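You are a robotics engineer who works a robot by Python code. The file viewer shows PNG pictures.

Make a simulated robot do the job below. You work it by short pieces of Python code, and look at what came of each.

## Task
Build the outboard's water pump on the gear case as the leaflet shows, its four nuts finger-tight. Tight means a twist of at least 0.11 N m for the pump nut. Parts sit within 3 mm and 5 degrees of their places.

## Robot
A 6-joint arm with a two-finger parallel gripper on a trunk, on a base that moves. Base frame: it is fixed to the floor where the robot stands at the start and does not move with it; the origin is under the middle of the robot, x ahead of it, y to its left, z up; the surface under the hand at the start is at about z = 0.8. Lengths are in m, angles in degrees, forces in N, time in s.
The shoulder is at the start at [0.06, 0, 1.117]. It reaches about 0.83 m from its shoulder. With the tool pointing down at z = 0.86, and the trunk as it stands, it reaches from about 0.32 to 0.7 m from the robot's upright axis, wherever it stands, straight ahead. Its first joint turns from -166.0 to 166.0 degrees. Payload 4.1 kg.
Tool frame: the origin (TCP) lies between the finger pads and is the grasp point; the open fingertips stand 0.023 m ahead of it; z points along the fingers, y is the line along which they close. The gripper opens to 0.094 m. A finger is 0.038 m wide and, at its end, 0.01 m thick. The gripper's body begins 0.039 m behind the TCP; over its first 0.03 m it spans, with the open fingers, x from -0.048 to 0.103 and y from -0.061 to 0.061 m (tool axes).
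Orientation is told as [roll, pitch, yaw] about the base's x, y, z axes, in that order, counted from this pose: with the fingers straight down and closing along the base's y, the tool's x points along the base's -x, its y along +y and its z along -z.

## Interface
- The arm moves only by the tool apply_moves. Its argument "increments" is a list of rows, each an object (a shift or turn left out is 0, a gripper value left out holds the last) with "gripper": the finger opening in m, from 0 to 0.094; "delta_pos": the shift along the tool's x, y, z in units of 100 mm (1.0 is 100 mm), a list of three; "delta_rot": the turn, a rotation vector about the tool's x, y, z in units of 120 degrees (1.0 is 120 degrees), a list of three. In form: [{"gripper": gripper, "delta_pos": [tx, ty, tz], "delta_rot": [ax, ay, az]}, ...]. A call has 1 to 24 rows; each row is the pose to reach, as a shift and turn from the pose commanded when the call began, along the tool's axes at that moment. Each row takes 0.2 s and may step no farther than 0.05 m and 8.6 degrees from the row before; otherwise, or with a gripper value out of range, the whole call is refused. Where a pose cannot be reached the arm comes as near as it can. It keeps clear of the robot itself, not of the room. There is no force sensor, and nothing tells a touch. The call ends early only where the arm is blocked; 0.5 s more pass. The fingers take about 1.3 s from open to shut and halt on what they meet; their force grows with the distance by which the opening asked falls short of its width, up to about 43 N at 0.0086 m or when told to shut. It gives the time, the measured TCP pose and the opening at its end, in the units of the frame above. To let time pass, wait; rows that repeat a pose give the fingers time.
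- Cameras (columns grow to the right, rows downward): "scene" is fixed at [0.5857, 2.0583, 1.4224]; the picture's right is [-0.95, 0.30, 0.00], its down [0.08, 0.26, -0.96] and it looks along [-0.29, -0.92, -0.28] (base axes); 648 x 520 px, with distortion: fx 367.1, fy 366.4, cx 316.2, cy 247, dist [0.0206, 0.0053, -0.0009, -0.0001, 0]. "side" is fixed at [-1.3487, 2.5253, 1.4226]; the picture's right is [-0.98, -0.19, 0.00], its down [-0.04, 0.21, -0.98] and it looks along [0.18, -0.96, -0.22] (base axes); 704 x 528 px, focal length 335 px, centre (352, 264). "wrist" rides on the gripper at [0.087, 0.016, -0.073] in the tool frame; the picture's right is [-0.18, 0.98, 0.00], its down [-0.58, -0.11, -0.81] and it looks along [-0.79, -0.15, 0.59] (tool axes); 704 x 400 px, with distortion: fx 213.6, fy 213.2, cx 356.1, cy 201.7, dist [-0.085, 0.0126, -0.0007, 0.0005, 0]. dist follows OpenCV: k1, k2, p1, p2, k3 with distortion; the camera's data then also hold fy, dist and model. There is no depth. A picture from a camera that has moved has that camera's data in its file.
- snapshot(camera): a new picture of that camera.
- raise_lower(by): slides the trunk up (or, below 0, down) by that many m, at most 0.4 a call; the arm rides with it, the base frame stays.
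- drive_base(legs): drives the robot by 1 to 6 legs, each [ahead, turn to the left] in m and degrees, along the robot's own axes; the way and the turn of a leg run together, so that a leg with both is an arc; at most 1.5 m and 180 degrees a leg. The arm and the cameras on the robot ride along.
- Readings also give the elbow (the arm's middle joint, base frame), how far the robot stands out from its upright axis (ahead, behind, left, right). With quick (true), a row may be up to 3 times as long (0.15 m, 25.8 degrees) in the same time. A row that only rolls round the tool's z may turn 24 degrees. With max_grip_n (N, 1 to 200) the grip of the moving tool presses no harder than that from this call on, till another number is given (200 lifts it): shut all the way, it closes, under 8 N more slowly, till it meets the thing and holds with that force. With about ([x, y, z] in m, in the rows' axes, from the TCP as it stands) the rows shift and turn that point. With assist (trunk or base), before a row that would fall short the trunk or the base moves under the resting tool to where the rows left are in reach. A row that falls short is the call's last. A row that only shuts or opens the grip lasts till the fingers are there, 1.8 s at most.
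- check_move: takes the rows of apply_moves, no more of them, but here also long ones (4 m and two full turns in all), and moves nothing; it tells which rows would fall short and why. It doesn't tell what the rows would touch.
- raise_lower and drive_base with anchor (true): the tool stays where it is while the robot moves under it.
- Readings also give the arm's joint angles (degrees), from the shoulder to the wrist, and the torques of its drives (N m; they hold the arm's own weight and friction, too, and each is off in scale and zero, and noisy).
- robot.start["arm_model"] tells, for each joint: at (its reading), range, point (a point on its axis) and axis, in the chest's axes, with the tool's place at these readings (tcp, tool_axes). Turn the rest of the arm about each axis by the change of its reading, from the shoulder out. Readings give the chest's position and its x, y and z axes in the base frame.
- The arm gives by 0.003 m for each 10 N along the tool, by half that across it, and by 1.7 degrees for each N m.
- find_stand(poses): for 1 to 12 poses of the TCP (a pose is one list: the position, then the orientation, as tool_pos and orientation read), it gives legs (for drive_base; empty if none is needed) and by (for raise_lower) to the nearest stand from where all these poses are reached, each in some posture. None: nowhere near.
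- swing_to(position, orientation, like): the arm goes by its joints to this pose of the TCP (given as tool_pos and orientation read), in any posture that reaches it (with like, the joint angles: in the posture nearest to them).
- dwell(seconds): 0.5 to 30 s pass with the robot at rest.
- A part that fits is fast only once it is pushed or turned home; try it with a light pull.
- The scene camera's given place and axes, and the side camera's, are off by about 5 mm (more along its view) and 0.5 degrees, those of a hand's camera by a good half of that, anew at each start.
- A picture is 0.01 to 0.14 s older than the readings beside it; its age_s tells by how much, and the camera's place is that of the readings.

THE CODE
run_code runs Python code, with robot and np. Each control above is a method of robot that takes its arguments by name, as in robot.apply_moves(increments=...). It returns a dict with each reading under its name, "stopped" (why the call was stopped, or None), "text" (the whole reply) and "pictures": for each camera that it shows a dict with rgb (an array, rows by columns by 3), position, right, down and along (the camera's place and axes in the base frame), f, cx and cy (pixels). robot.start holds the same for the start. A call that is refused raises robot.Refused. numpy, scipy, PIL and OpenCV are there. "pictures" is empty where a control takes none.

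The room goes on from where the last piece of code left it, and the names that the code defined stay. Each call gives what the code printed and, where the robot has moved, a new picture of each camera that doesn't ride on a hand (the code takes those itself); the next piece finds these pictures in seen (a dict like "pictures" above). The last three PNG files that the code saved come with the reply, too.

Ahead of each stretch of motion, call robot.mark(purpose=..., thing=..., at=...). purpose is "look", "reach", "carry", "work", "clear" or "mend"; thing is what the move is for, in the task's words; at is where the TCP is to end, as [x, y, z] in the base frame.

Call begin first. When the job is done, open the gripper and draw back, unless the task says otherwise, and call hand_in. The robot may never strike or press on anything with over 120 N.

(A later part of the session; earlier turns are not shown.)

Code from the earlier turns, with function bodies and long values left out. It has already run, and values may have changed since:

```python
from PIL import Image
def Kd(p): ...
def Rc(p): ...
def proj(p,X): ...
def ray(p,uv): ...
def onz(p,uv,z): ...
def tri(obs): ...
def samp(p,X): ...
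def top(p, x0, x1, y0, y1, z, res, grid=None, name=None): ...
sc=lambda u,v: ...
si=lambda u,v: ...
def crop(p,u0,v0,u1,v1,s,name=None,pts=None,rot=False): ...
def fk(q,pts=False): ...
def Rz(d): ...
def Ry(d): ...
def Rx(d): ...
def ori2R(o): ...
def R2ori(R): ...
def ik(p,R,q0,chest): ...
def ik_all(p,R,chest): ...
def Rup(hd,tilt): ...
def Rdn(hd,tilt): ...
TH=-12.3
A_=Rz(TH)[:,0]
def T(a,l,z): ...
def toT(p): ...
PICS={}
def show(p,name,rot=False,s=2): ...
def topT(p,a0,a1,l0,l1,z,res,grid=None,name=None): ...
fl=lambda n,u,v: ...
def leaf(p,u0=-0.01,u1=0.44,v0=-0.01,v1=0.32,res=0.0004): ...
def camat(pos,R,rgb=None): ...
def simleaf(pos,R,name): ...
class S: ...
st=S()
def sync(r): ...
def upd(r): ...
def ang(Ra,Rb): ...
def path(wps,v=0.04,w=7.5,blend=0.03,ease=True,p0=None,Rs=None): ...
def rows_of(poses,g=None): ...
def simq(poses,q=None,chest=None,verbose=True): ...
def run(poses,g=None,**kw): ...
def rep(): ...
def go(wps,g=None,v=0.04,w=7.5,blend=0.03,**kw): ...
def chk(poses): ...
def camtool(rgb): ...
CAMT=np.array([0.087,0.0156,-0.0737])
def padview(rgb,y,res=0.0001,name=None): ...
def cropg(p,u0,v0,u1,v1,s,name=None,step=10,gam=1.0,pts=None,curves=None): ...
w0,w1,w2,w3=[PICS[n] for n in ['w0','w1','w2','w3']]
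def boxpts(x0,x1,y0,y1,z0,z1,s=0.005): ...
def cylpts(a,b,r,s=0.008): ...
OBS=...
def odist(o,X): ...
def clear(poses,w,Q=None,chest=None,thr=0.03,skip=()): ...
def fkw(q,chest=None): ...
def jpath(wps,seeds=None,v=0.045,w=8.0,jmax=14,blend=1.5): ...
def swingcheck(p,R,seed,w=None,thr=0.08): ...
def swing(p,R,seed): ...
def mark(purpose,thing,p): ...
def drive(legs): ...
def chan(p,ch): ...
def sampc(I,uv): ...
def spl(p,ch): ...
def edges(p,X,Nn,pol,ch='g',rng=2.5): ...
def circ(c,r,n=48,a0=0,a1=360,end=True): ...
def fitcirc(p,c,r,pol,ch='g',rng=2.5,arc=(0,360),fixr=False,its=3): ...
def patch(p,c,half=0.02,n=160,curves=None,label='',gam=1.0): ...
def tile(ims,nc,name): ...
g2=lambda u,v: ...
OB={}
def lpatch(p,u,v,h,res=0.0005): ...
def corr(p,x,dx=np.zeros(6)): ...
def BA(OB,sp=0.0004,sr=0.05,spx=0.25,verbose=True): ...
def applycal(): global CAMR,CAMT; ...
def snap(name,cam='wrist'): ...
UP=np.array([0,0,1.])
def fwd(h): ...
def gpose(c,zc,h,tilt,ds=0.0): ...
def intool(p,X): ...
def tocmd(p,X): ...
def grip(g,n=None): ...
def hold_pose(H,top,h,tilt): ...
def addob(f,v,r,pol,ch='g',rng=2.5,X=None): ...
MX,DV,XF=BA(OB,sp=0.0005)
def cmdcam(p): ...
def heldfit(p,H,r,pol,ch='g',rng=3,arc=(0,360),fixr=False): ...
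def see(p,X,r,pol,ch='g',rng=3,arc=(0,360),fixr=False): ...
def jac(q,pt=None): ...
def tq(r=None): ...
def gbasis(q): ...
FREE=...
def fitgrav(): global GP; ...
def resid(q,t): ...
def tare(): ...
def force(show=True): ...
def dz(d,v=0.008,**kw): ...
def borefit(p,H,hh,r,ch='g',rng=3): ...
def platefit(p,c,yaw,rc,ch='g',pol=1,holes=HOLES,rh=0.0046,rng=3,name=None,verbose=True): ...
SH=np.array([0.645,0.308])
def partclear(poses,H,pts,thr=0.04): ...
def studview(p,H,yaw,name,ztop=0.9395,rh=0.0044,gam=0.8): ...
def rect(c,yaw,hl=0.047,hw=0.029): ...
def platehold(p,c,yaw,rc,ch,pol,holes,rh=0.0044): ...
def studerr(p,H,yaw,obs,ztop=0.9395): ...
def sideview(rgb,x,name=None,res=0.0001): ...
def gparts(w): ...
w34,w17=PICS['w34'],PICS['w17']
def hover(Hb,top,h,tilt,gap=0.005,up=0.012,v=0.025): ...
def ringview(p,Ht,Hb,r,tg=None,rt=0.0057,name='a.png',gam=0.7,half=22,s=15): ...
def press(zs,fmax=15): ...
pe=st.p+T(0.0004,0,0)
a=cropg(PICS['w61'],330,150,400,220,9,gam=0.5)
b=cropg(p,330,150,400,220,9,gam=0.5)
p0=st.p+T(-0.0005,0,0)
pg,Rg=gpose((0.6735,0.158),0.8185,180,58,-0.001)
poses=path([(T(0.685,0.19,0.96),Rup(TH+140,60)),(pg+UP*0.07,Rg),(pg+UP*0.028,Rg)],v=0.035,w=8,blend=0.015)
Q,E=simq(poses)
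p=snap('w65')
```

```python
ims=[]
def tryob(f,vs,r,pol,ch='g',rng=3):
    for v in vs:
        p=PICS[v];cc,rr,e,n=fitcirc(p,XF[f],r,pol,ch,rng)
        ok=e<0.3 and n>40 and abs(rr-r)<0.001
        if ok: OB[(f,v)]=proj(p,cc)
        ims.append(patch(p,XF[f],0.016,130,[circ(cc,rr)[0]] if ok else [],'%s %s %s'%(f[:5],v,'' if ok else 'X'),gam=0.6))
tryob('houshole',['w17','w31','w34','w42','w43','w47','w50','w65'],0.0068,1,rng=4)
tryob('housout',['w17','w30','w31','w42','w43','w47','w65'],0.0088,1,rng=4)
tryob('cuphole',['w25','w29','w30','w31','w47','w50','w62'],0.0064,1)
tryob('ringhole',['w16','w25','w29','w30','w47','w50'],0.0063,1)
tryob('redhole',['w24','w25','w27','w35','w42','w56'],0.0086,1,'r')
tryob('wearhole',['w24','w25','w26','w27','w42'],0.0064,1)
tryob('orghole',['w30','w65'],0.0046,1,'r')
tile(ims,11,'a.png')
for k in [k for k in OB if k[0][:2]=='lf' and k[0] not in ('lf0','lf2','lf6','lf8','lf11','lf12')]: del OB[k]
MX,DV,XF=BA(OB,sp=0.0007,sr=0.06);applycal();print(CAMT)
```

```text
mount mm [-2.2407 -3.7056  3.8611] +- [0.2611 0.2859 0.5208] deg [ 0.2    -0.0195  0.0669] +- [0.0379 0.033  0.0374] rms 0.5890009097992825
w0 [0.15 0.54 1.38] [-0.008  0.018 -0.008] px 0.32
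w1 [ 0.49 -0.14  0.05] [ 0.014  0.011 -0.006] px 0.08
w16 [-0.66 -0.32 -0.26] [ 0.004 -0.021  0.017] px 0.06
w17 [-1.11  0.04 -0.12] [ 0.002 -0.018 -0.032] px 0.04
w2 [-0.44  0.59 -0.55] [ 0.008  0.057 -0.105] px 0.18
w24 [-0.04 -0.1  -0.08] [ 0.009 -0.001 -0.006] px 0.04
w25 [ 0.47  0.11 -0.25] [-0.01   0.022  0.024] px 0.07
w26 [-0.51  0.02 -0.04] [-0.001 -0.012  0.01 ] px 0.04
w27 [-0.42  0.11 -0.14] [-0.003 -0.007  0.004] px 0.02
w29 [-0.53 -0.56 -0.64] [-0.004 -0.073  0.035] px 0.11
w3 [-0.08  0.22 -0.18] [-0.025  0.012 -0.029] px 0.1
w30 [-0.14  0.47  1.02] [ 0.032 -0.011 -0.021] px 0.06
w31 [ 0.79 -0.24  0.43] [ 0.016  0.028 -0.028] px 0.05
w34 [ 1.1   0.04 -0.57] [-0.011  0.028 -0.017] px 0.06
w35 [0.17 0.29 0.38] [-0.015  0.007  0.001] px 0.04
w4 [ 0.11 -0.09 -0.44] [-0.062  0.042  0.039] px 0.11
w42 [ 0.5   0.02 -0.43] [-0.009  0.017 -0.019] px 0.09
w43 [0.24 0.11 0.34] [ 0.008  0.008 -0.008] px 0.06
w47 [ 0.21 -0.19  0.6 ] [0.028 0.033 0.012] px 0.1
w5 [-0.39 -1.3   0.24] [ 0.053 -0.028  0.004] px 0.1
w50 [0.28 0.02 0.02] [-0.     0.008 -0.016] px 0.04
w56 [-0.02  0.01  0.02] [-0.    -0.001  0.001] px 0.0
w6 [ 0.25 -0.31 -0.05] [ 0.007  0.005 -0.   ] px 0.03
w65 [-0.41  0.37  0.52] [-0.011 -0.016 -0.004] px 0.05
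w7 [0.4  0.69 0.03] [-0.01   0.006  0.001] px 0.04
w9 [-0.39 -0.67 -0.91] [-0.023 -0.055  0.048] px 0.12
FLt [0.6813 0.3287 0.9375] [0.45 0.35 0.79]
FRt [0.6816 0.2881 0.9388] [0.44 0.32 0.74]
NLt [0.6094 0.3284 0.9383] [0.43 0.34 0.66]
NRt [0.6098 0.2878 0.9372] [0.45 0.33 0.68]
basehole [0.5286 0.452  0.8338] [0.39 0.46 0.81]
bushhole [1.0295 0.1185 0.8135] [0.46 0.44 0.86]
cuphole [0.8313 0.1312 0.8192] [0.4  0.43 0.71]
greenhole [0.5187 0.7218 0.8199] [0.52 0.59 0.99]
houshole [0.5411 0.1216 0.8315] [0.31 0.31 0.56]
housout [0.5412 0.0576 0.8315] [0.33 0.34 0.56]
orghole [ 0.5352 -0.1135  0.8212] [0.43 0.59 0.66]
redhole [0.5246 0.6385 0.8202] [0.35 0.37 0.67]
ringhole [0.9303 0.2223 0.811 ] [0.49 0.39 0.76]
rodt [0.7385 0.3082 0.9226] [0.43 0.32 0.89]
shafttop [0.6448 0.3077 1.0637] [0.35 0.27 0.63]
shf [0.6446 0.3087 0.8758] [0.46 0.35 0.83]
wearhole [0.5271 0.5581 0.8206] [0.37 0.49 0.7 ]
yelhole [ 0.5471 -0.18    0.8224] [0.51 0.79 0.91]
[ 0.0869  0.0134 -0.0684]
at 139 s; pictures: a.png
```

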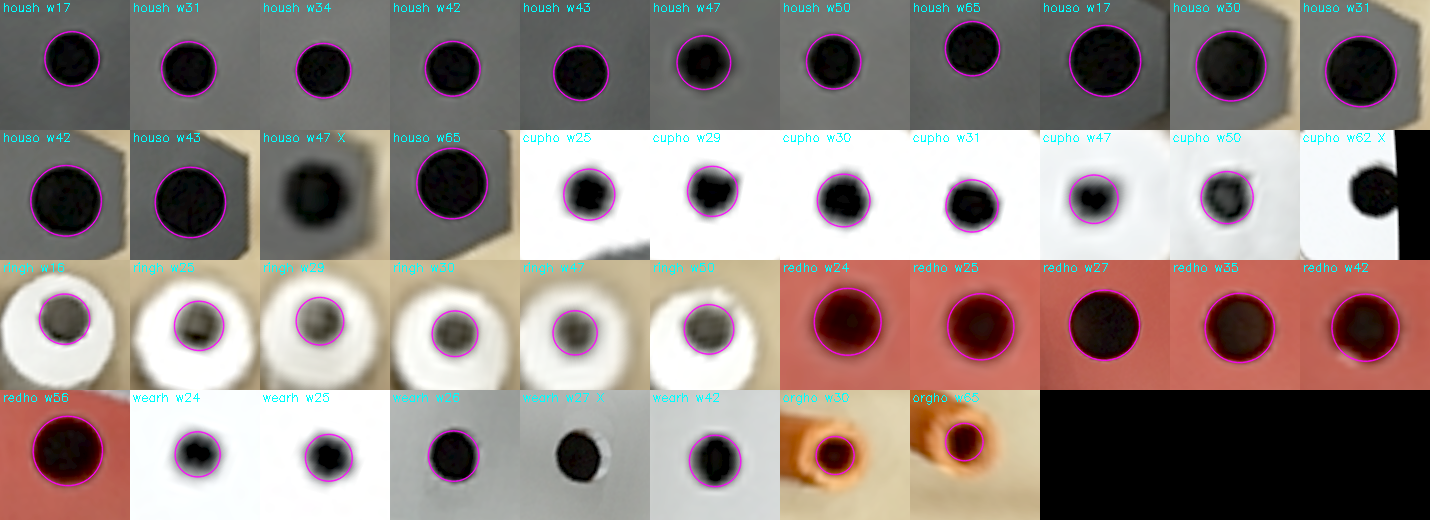

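```python
def gpose(c,zc,h,tilt,ds=0.0):
    t=np.radians(tilt);p=T(c[0],c[1],zc)-fwd(h)*(0.023*np.sin(t)-0.019*np.cos(t)+ds)+UP*(0.023*np.cos(t)+0.019*np.sin(t))
    return p,Rup(TH+h,tilt)
ZT=0.799;ZB=0.8918;ZSH=1.064;ZST=0.938;SH=np.array([0.645,0.308])
w42,w47,w65=PICS['w42'],PICS['w47'],PICS['w65']
for nm,obs in dict(d1=[(w34,(538.7,131.3)),(w2,(340.8,126.7)),(w65,(369.7,192.2))],d2=[(w34,(595.5,125.7)),(w2,(318.3,130.5)),(w17,(72.5,1.5))],h1=[(w34,(528,138.8)),(w2,(341,122)),(w17,(56,12.5))],h2=[(w34,(580.8,132.6)),(w2,(318.8,126.2)),(w17,(96.5,14.7))],
  tube=[(w2,(284.7,161.3)),(w0,(414.8,181.3)),(PICS['w30'],g2(1190,292)),(PICS['w29'],g2(1137,315)),(w65,g2(255,402))]).items():
    X,e=tri([(a,np.array(b,float)) for a,b in obs]);print(nm,toT(X),e)
for v,x in [('w42',0.609),('w43',0.609),('w43',0.681),('w50',0.609)]:
    c,r,e,n=fitcirc(PICS[v],T(x,0.308,ZB),0.0044,1,'g',3);print(v,toT(c),r,e)
c,r,e,n=fitcirc(PICS['w42'],T(0.645,0.308,ZB),0.0123,1,'g',3,(80,280));print(toT(c),r,e)
```

```text
d1 [0.6748 0.1583 0.8277] [array([0.28, 0.01]), array([ 0.1 , -0.06]), array([-0.06,  0.18])]
d2 [0.6746 0.108  0.8266] [array([-0.1 , -0.17]), array([-0.08, -0.2 ]), array([-0.49, -0.53])]
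h1 [0.6746 0.1579 0.8112] [array([ 0.02, -0.07]), array([0.02, 0.1 ]), array([0.3, 0.4])]
h2 [0.6745 0.1079 0.8117] [array([ 0.35, -0.01]), array([0.12, 0.  ]), array([0.22, 0.1 ])]
tube [0.6748 0.0475 0.9093] [array([-0.25, -0.13]), array([0.1 , 0.09]), array([-0.08, -0.26]), array([ 0.07, -0.16]), array([ 0.78, -0.41])]
w42 [0.6085 0.3089 0.8918] 0.00440157092613007 0.09800221031869076
w43 [0.6111 0.3109 0.8918] 0.004511720008189308 0.09886112186661607
w43 [0.6842 0.3106 0.8918] 0.004455165999173653 0.07506399200261331
w50 [0.6071 0.3086 0.8918] 0.004440207399788658 0.16317829491430733
[0.6448 0.3087 0.8918] 0.012439888114610533 0.11140585166176309
at 139 s; pictures: none, as the robot has not moved
```

```python
p=w65;c=toT(tocmd(p,onz(p,[369.7,192.2],0.827)));print(c)
pg,Rg=gpose(c,0.817,180,58,-0.002)
go([(pg,Rg)],v=0.014);force()
p=snap('w66')
grip(0.0,15)
p=snap('w67');force()
a=cropg(PICS['w66'],340,160,395,215,11,gam=0.7,step=5);b=cropg(p,340,160,395,215,11,gam=0.6,step=5);Image.fromarray(np.hstack([a,b])).save('a.png')
```

```text
[0.6745 0.1587 0.8263]
t 139.8 T [0.6816 0.1588 0.8457] err mm [-0.3  0.1  0.4] rot [ 0.12  0.08 -0.07] w 0.0265 q [ 40.1  74.5  63.8 -12.6  98.8  -9.9] tq [-0.82, -19.71, 0.44, -4.95, -0.04, 0.95, 0.11] cz 1.1166
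   force on tool (a,l,z) [-0.2 -0.1  0.4] res [-0.21 -0.21  0.22  0.01 -0.09  0.03]
t 141.5 T [0.6818 0.1586 0.8453] err mm [-0.1 -0.1 -0. ] rot [ 0.12  0.08 -0.07] w 0.007 q [ 40.1  74.6  63.7 -12.6  98.8  -9.9] tq [-0.55, -19.04, 0.45, -5.43, -0.07, 1.06, 0.08] cz 1.1166
   force on tool (a,l,z) [-0.   0.1 -0. ] res [ 0.06  0.47 -0.26 -0.02  0.02  0.  ]
at 142 s; pictures: scene, side, a.png
```

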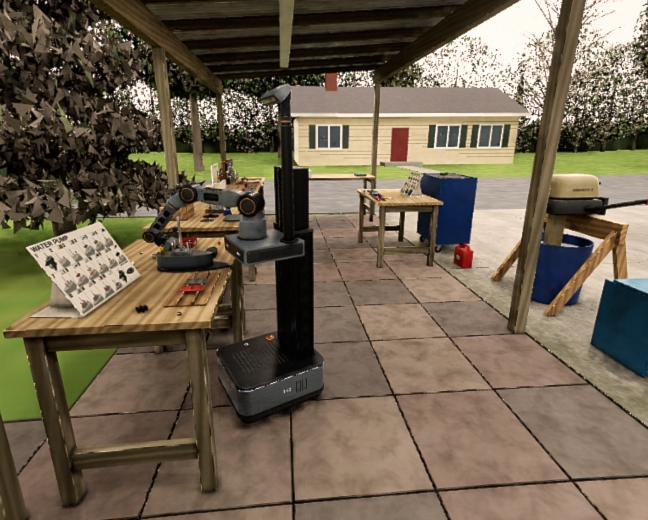

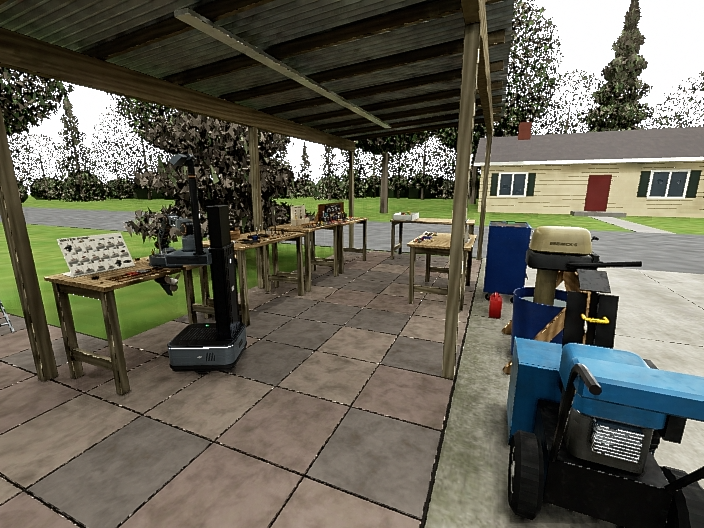

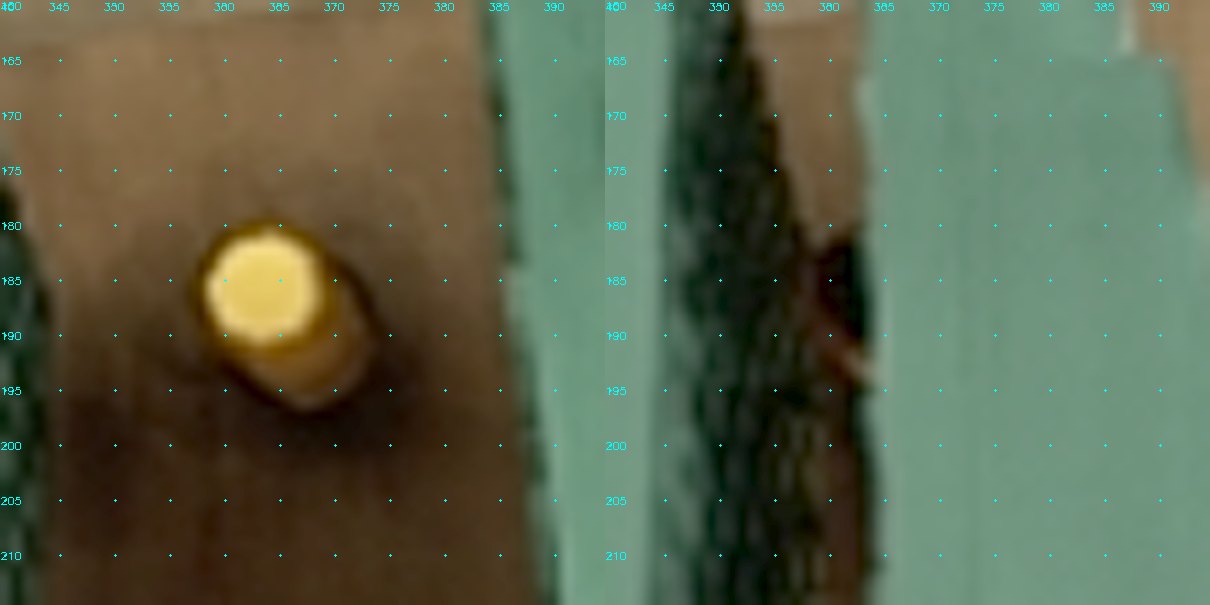

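```python
p=PICS['w66'];ct=fitcirc(p,onz(p,[363.6,185.7],0.827),0.0031,-1,'g',1.5)[0];cf=fitcirc(p,onz(p,[367,190.5],0.8113),0.004,-1,'g',1.5,(10,110),True)[0];print(toT(ct),toT(cf))
HD=intool(p,ct);HD[1]=0;print(HD,(st.R@HD)@fwd(180),(st.R@HD)[2])
OBS.update(shaft=('c',0.645,0.308,0.006,ZSH),rod=('c',0.7385,0.308,0.009,0.923),**{n:('c',a,l,0.004,ZST) for n,a,l in [('NR',0.609,0.288),('NL',0.609,0.328),('FR',0.681,0.288),('FL',0.681,0.328)]},base=('b',0.598,0.692,0.279,0.337,ZB),case=('e',0.635,0.308,0.142,0.056,0.8745),table=('b',0.406,1.09,-0.29,0.91,ZT))
del OBS['d1']
p1,R1=hold_pose(HD,T(0.681,0.308,0.957),180,58)
wps=[(st.p+UP*0.06,st.R),(T(0.70,0.20,1.0),R1),(p1+UP*0.022+A_*0.004,R1),(p1,R1)]
poses=path(wps,v=0.035,blend=0.015);Q,E=simq(poses);clear(poses,0.007,Q,thr=0.05);chk(poses)
partclear(poses,HD,cylpts([0,0,0],[0,0,-0.028],0.004,0.003),0.02)
pp=path([(p1-UP*0.048,R1)],p0=p1,Rs=R1,v=0.008);Q2,_=simq(pp,Q[-1]);clear(pp,0.007,Q2,thr=0.05)
```

```text
[0.6757 0.1583 0.827 ] [0.6769 0.1588 0.8113]
[-0.0115  0.      0.0159] 0.007427170668448748 -0.018185429856091218
n 10 maxerr 0.0 maxstep [3. 5. 3. 3. 3. 3.] min [ 25.  53.  66. -13.  99. -10.] max [ 40.  72.  78.   1. 110.   0.] end [ 25.  54.  78.   1. 106.   0.]
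clear: fing-shaft 9.3@9, fing-FR 9.6@9, fing-FL 9.6@9, fing-d2 33.4@0, fing-table 34.9@0, cam-shaft 40.3@9, body-case 41.3@0, fing-rod 47.2@9, body-rod 48.2@9
every row is in reach
part: {'table': (np.float64(16.5), 0), 'FR': (np.float64(11.7), 8), 'FL': (np.float64(12.3), 9)}
n 8 maxerr 0.0 maxstep [0. 1. 0. 0. 1. 0.] min [ 25.  55.  76.   1. 102.   0.] max [ 25.  60.  78.   1. 105.   0.] end [ 25.  60.  76.   1. 102.   0.]
clear: fing-FR -0.8@7, fing-FL -0.8@7, fing-rod 5.3@7, body-rod 6.2@7, fing-base 7.6@7, fing-shaft 9.3@0, fing-case 24.9@7, cam-shaft 32.7@3, body-FR 36.2@7, body-FL 36.2@7, body-case 44.8@7, fing-NR 47.0@6, fing-NL 47.0@6
at 142 s; pictures: scene, side
```

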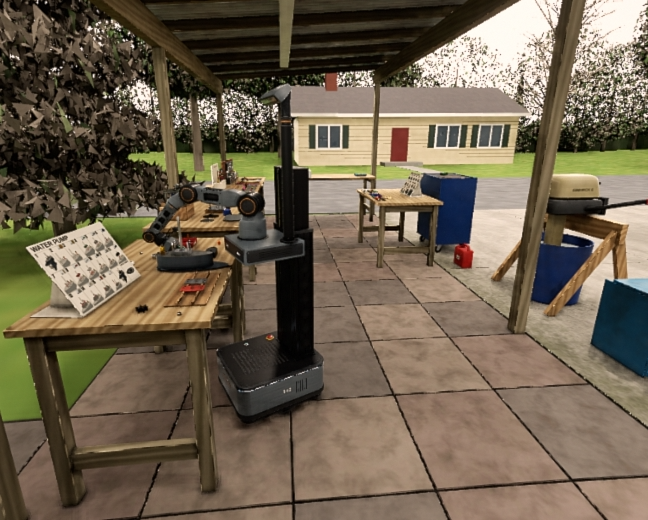

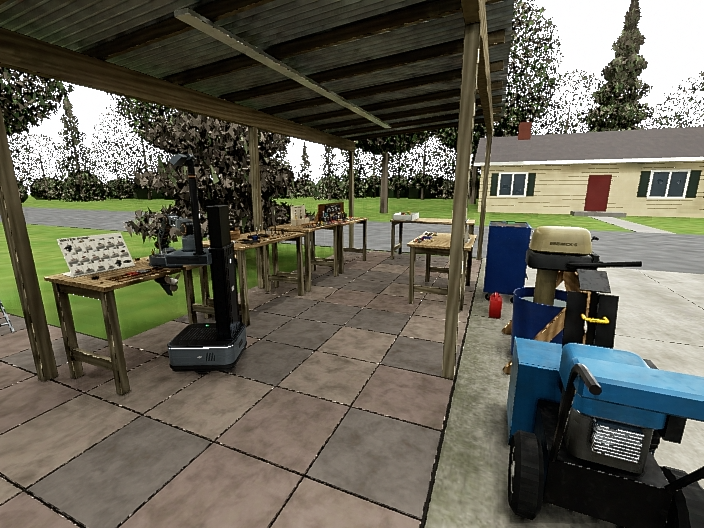

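```python
p=PICS['w66'];v=lambda z:np.r_[ct[:2],z]
a=cropg(p,350,172,382,204,20,gam=0.6,step=5,curves=[circ(v(0.827),0.0031)[0],circ(v(0.826),0.004)[0],circ(v(0.8113),0.004)[0]]);b=cropg(p,350,172,382,204,20,gam=0.6,step=5)
Image.fromarray(np.hstack([a,b])).save('a.png')
a=cropg(PICS['w64'],560,300,704,400,5) 
ims=[]
for n in ['w34','w42','w31','w17']:
    q=PICS[n];u,w=np.round(proj(q,T(0.6747,0.158,0.819))).astype(int);w=max(w,20)
    ims.append(cropg(q,u-20,w-20,u+20,w+20,9,step=0,gam=0.7,curves=[circ(T(0.6747,0.158,z),0.004)[0] for z in (0.8113,0.8265)]))
tile(ims,4,'b.png')
```

```text
at 142 s; pictures: a.png, b.png
```

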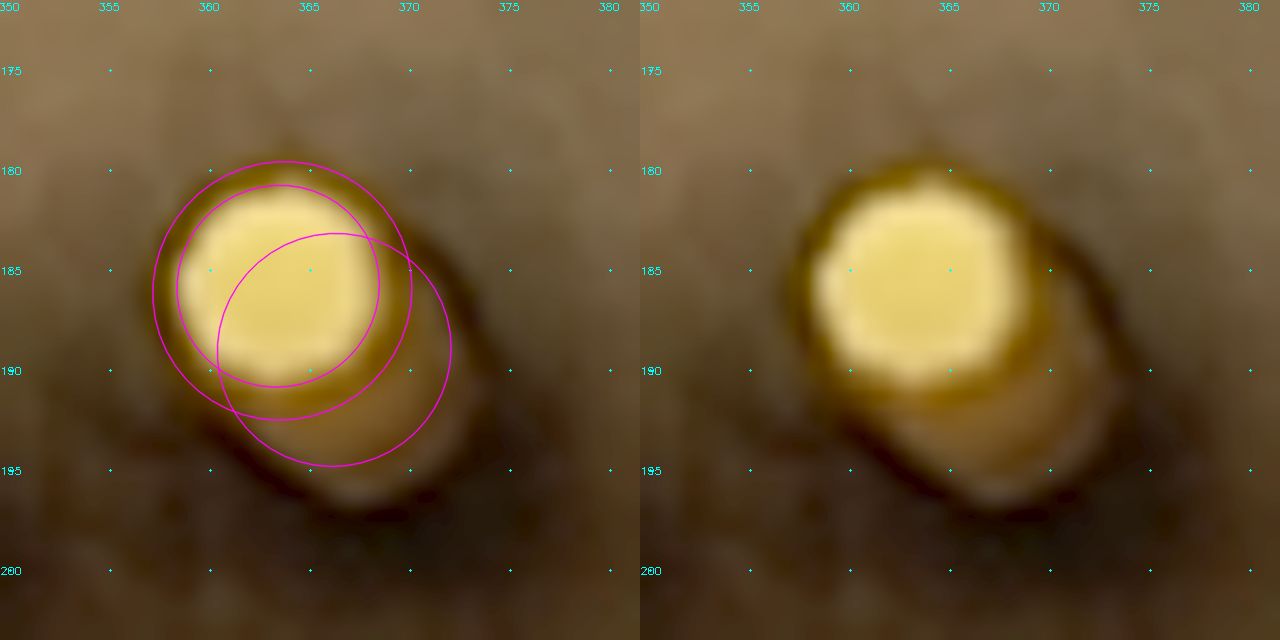

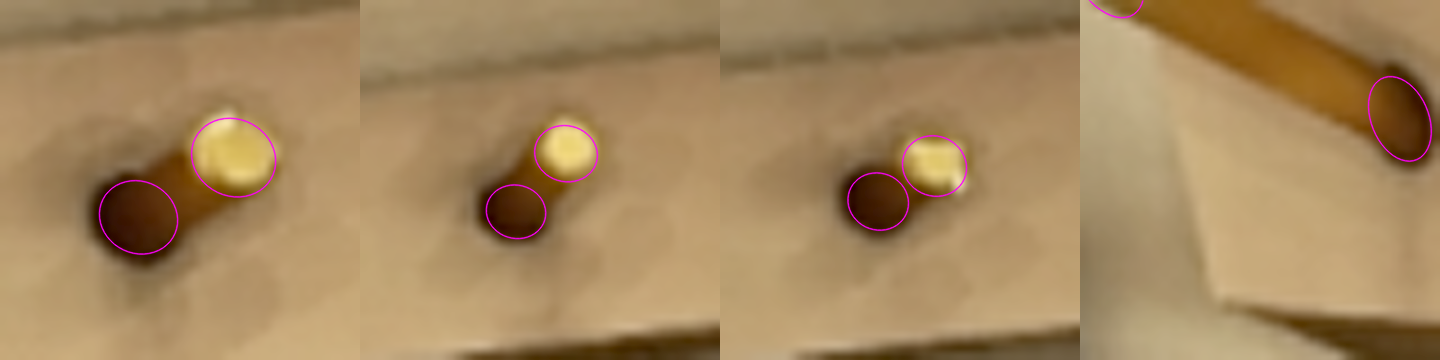

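```python
mark('carry','dowel',hold_pose(HD,T(0.681,0.308,0.913),180,58)[0])
run(poses);FREE.append((st.q,tq()));tare()
p=snap('w68');show(p,'a.png')
cropg(p,290,110,450,240,8,'b.png',gam=0.8,curves=[circ(T(a,l,ZST),0.003)[0] for a in (0.609,0.681) for l in (0.288,0.328)]+[circ(T(a,l,ZB),0.0044)[0] for a in (0.609,0.681) for l in (0.288,0.308,0.328)]+[circ(T(*SH,ZB),0.0123)[0]])
```

```text
t 143.9 T [0.6882 0.3067 0.9745] err mm [-0.3 -1.3 -0.7] rot [-0.  0. -0.] w 0.007 q [ 24.8  54.7  77.7   0.5 105.7   0.4] tq [-0.07, -18.11, 0.38, -5.64, 0.2, 0.99, 0.03] cz 1.1166
at 144 s; pictures: scene, side, a.png, b.png
```

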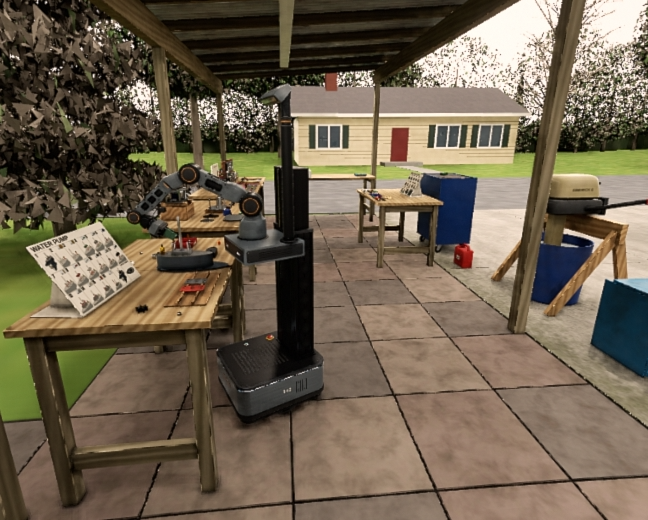

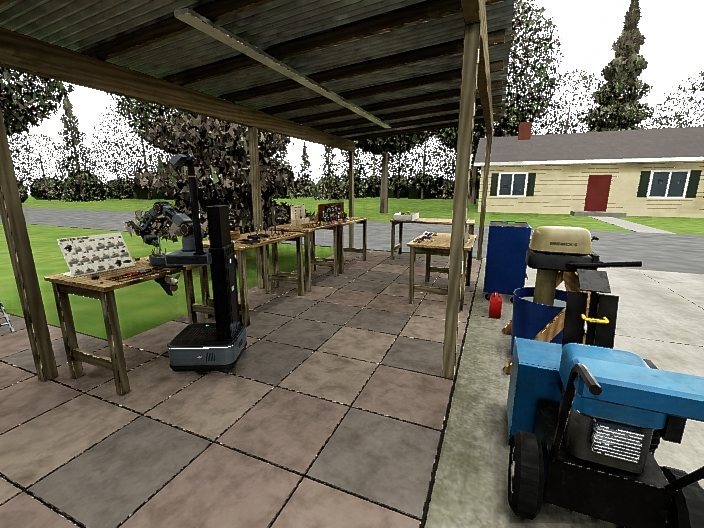

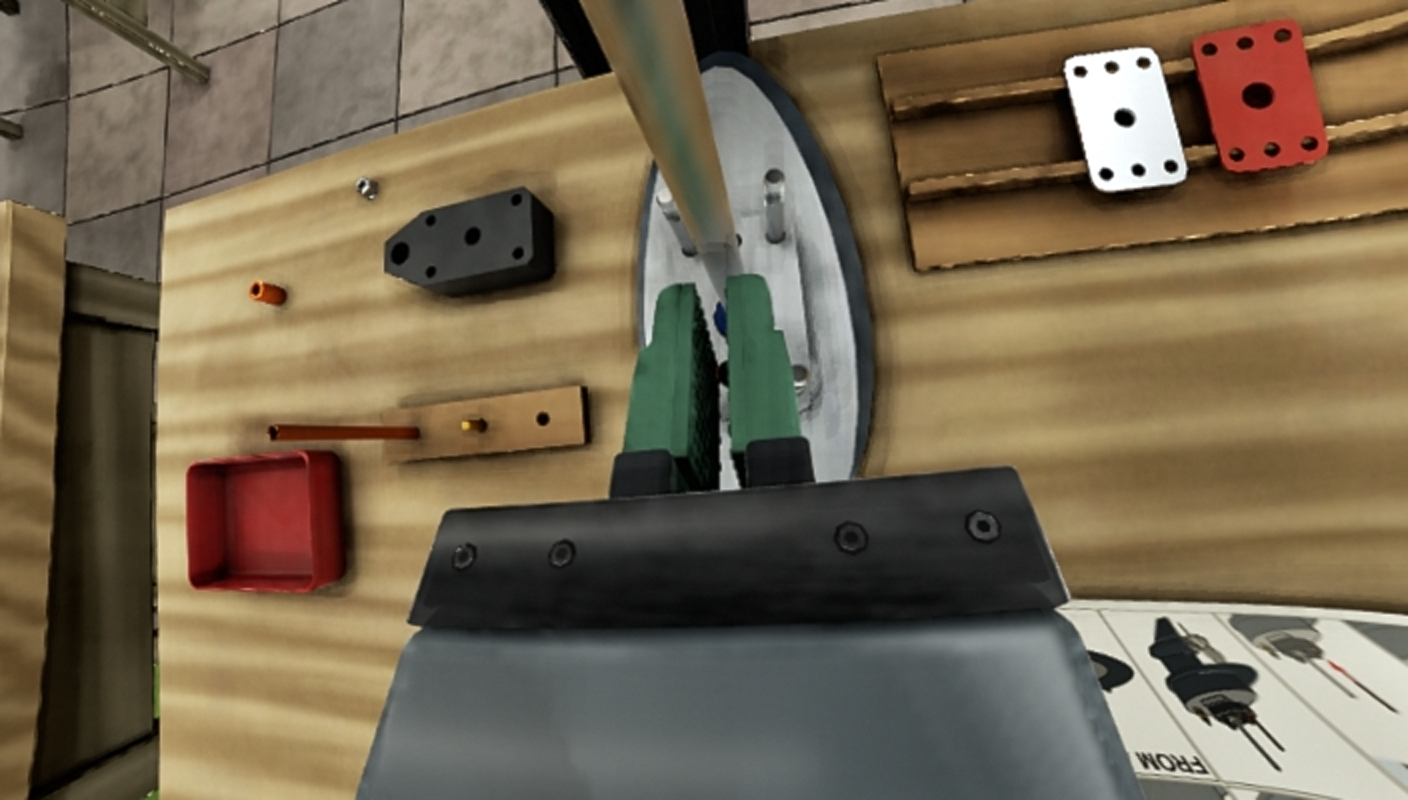

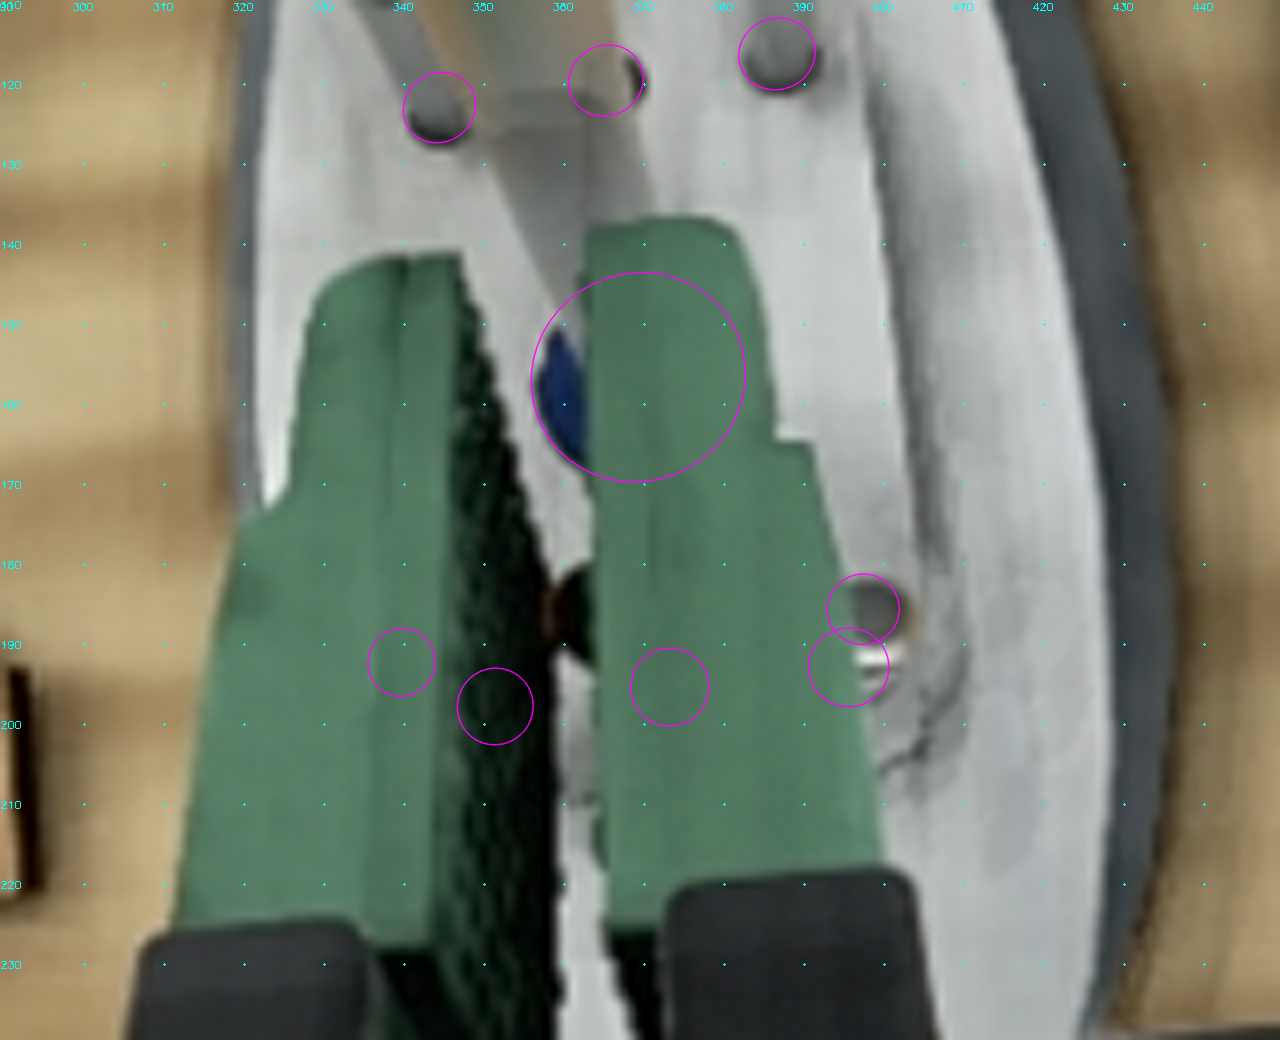

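```python
tg=tocmd(p,T(0.6814,0.3083,ZB));d=tg-(st.p+st.R@HD);print(toT(d)*1000)
dzz=d[2]+0.028+0.002;d[2]=0
run([(st.p+d+UP*dzz*f,st.R) for f in (0.03,0.15,0.35,0.6,0.85,1.0)]);force()
p=snap('w69')
def baseview(p,name):
    cropg(p,290,70,450,240,7,name,gam=0.8,curves=[circ(T(a,l,ZST),0.003)[0] for a in (0.609,0.681) for l in (0.288,0.328)]+[circ(T(a,l,ZB),0.0044)[0] for a in (0.609,0.681) for l in (0.288,0.308,0.328)]+[circ(T(*SH,ZB),0.0123)[0]])
baseview(p,'b.png')
t=see(p,T(0.681,0.328,ZST),0.003,0,'g',2);print(toT(t-(st.p+st.R@HD))*1000)
t=see(p,T(0.609,0.328,ZST),0.003,0,'g',2);print(toT(t-(st.p+st.R@HD))*1000)
```

```text
[  0.5696   1.1646 -63.1338]
t 145.4 T [0.6894 0.3091 0.9418] err mm [ 0.4 -0.1 -0.3] rot [ 0.05 -0.01  0.02] w 0.007 q [ 24.6  59.1  75.7   0.7 103.3   0.5] tq [-0.49, -18.07, 0.45, -5.71, 0.14, 1.07, 0.09] cz 1.1166
   force on tool (a,l,z) [ 0.  -0.  -0.4] res [-0.42  0.4  -0.27 -0.06  0.08  0.06]
seen [0.6807 0.3296 0.938 ] r 2.95 e 0.31 38 cmd [0.6795 0.3287 0.9385]
[-2.1062 19.5715 14.5936]
seen [0.6084 0.3292 0.938 ] r 3.02 e 0.28 37 cmd [0.6072 0.3282 0.9383]
[-74.3346  19.0562  14.4308]
at 145 s; pictures: scene, side, b.png
```

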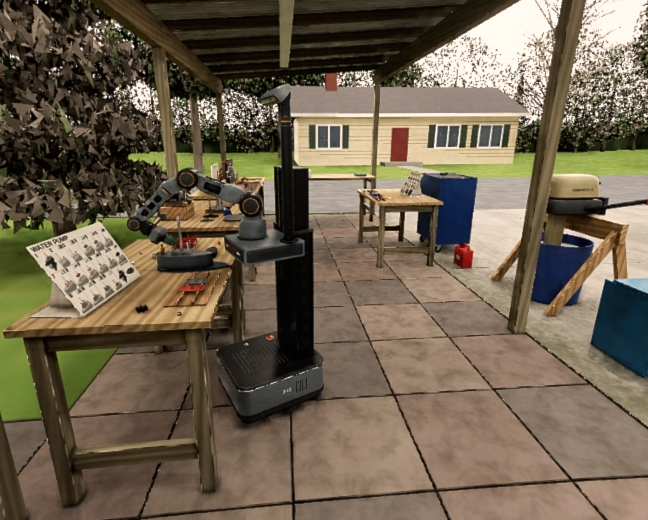

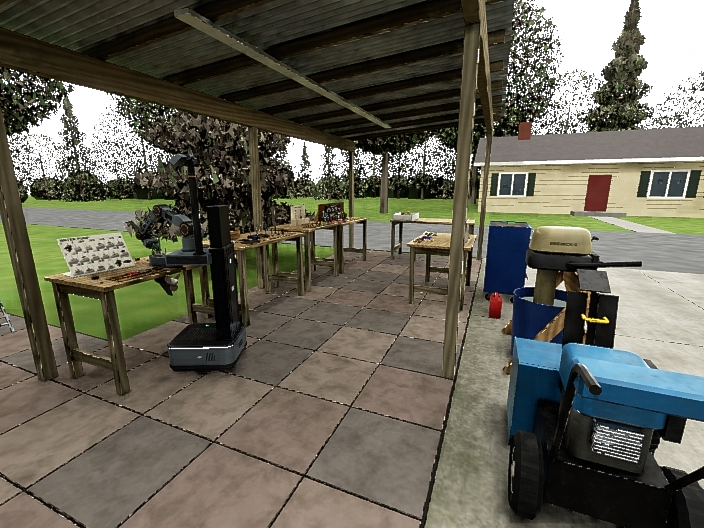

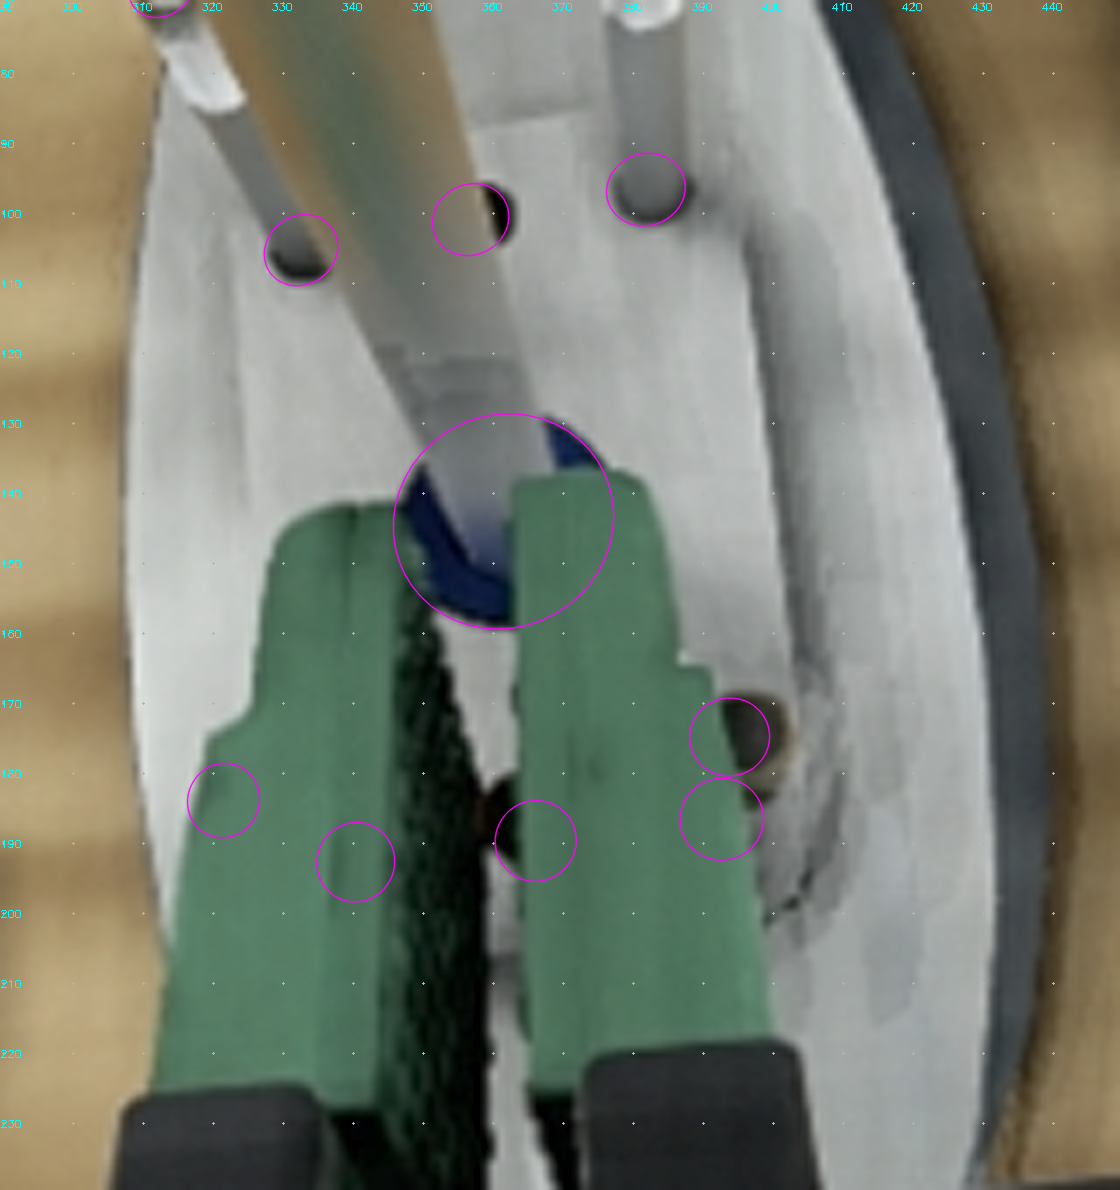

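```python
def dowelerr(p,H,studs,ah):
    E=[]
    for a,l in studs:
        t=see(p,T(a,l,ZST),0.003,0,'g',2.5);E.append(toT(t-(st.p+st.R@H))[:2]-np.array([a-ah,l-0.308]))
    print('hole - dowel',np.array(E)*1000);return T(*np.mean(E,0),0)
run([(st.p+T(-0.0022,-0.0005,0),st.R)])
p=snap('w70');d=dowelerr(p,HD,[(0.681,0.328),(0.609,0.328)],0.681);baseview(p,'b.png')
```

```text
t 146.1 T [0.6868 0.3094 0.9423] err mm [-0.   0.7  0.2] rot [ 0.05 -0.01  0.02] w 0.007 q [ 24.7  58.6  76.6   0.7 102.8   0.5] tq [-0.63, -18.56, 0.43, -5.31, 0.14, 0.98, 0.08] cz 1.1166
seen [0.6798 0.3295 0.938 ] r 2.91 e 0.32 37 cmd [0.6798 0.3289 0.9388]
seen [0.6088 0.3289 0.938 ] r 3.81 e 0.34 37 cmd [0.6087 0.3284 0.9386]
hole - dowel [[ 0.3856  0.255 ]
 [ 1.3183 -0.3053]]
at 146 s; pictures: scene, side, b.png
```

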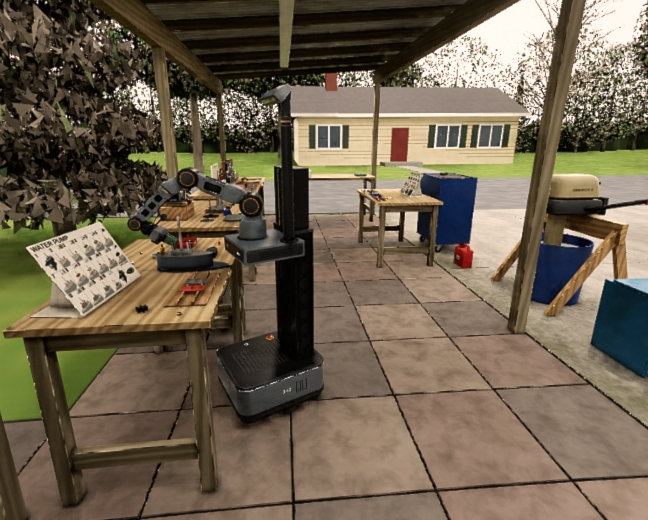

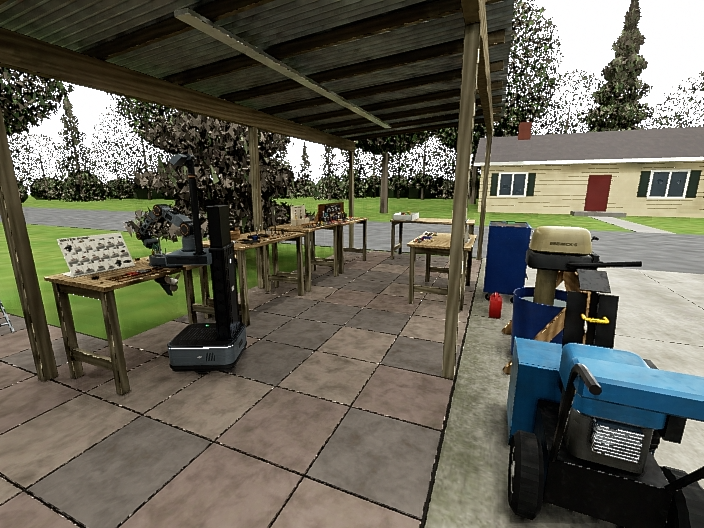

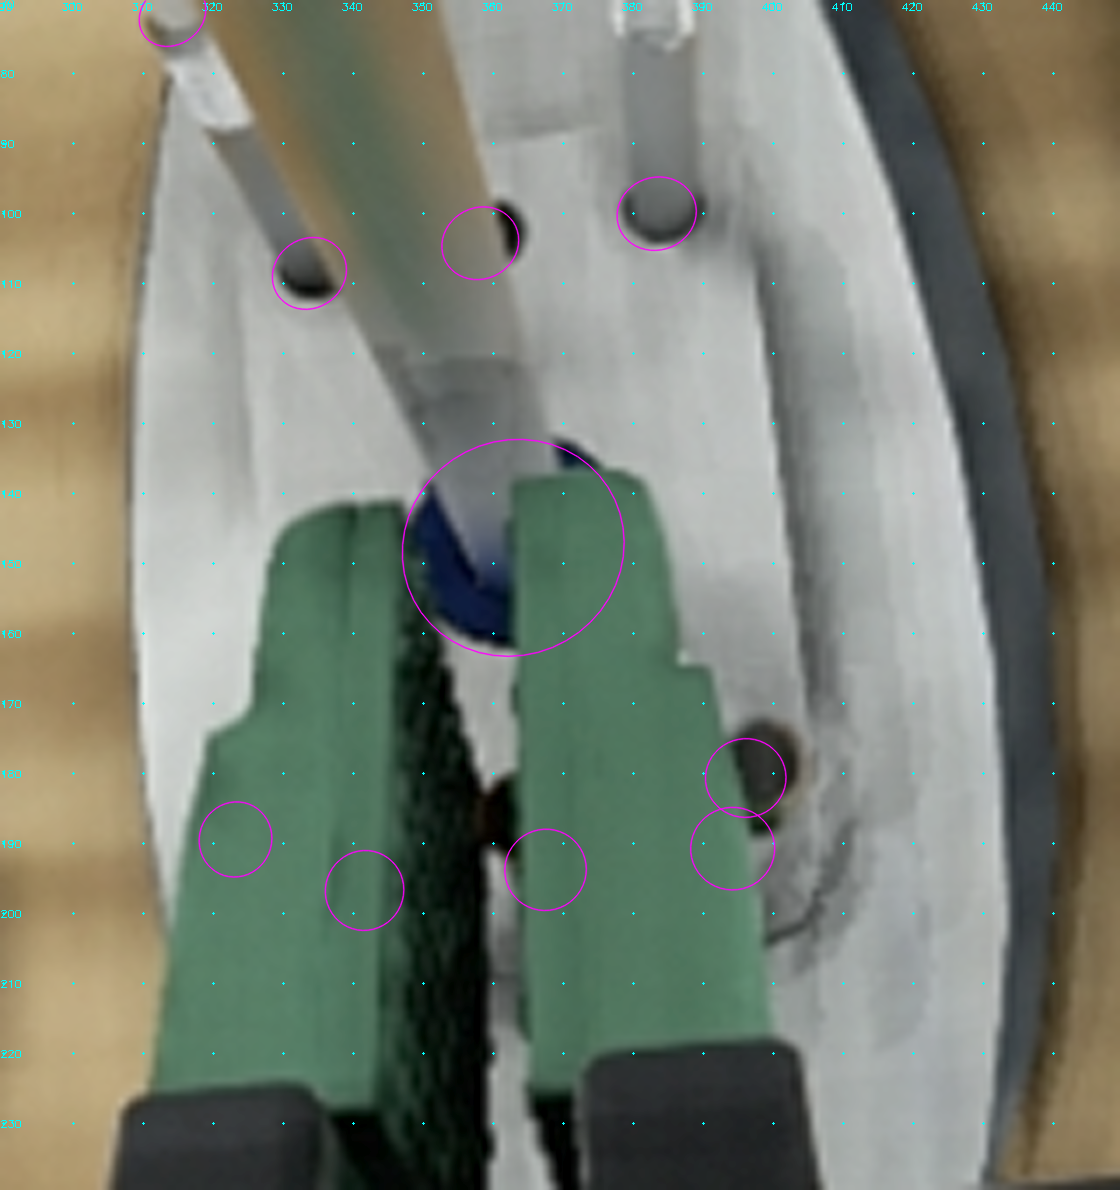

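```python
print(toT(st.p),st.q,st.w)
print(OBS.keys() if isinstance(OBS,dict) else type(OBS))
```

```text
[0.6868 0.3087 0.9421] [ 24.7  58.6  76.6   0.7 102.8   0.5] 0.007
dict_keys(['shaft', 'rod', 'tube', 'NR', 'NL', 'FR', 'FL', 'case', 'table', 'leaf', 'org', 'hous', 'bin', 'cup', 'base', 'cav', 'nutN', 'd2', 'imp', 'red'])
at 146 s; pictures: none, as the robot has not moved
```

```python
top=st.p+st.R@HD;print(toT(top))
tgt=st.p+UP*(0.9135-top[2])
mark('carry','brass dowel',tgt)
print(toT(tgt))
clear([(tgt,st.R)],0.0105)
F=press([st.p[2]-0.004,st.p[2]-0.007,tgt[2]],fmax=5)
p=snap('w71');show(p,'a.png')
print(toT(st.p+st.R@HD))
```

```text
[0.6794 0.3087 0.9239]
[0.6868 0.3087 0.9317]
clear: fing-FL -0.8@0, fing-FR -0.4@0, fing-shaft 8.1@0, fing-rod 10.2@0, body-rod 10.7@0, fing-base 12.1@0, fing-case 29.4@0
t 146.5 T [0.6865 0.3078 0.9383] err mm [-0.3 -0.9  0.2] rot [ 0.05 -0.01  0.02] w 0.007 q [ 24.7  59.1  76.5   0.7 102.6   0.5] tq [-0.57, -18.56, 0.49, -5.66, 0.12, 1.03, 0.08] cz 1.1166
   force on tool (a,l,z) [-0.5  0.  -0.5] res [-0.5  -0.16 -0.29 -0.08  0.04  0.05]
t 147.0 T [0.6863 0.31   0.9359] err mm [-0.5  1.4  0.8] rot [ 0.05 -0.01  0.02] w 0.007 q [ 24.6  59.5  76.2   0.7 102.4   0.5] tq [-1.16, -17.38, 0.4, -5.23, 0.36, 0.86, 0.07] cz 1.1166
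   force on tool (a,l,z) [ 0.6 -1.4  1.3] res [-1.09  1.06  0.13  0.16 -0.13  0.04]
t 147.5 T [0.6877 0.3081 0.935 ] err mm [ 0.9 -0.6  3.3] rot [ 0.18  0.06 -0.05] w 0.007 q [ 24.7  59.7  76.    0.7 102.3   0.4] tq [-1.28, -15.19, 0.45, -4.26, 0.32, 0.4, 0.11] cz 1.1167
   force on tool (a,l,z) [ 2.4 -1.3  5.6] res [-1.21  3.28  1.11  0.12 -0.59  0.08]
[0.6794 0.3087 0.9135]
at 148 s; pictures: scene, side, a.png
```

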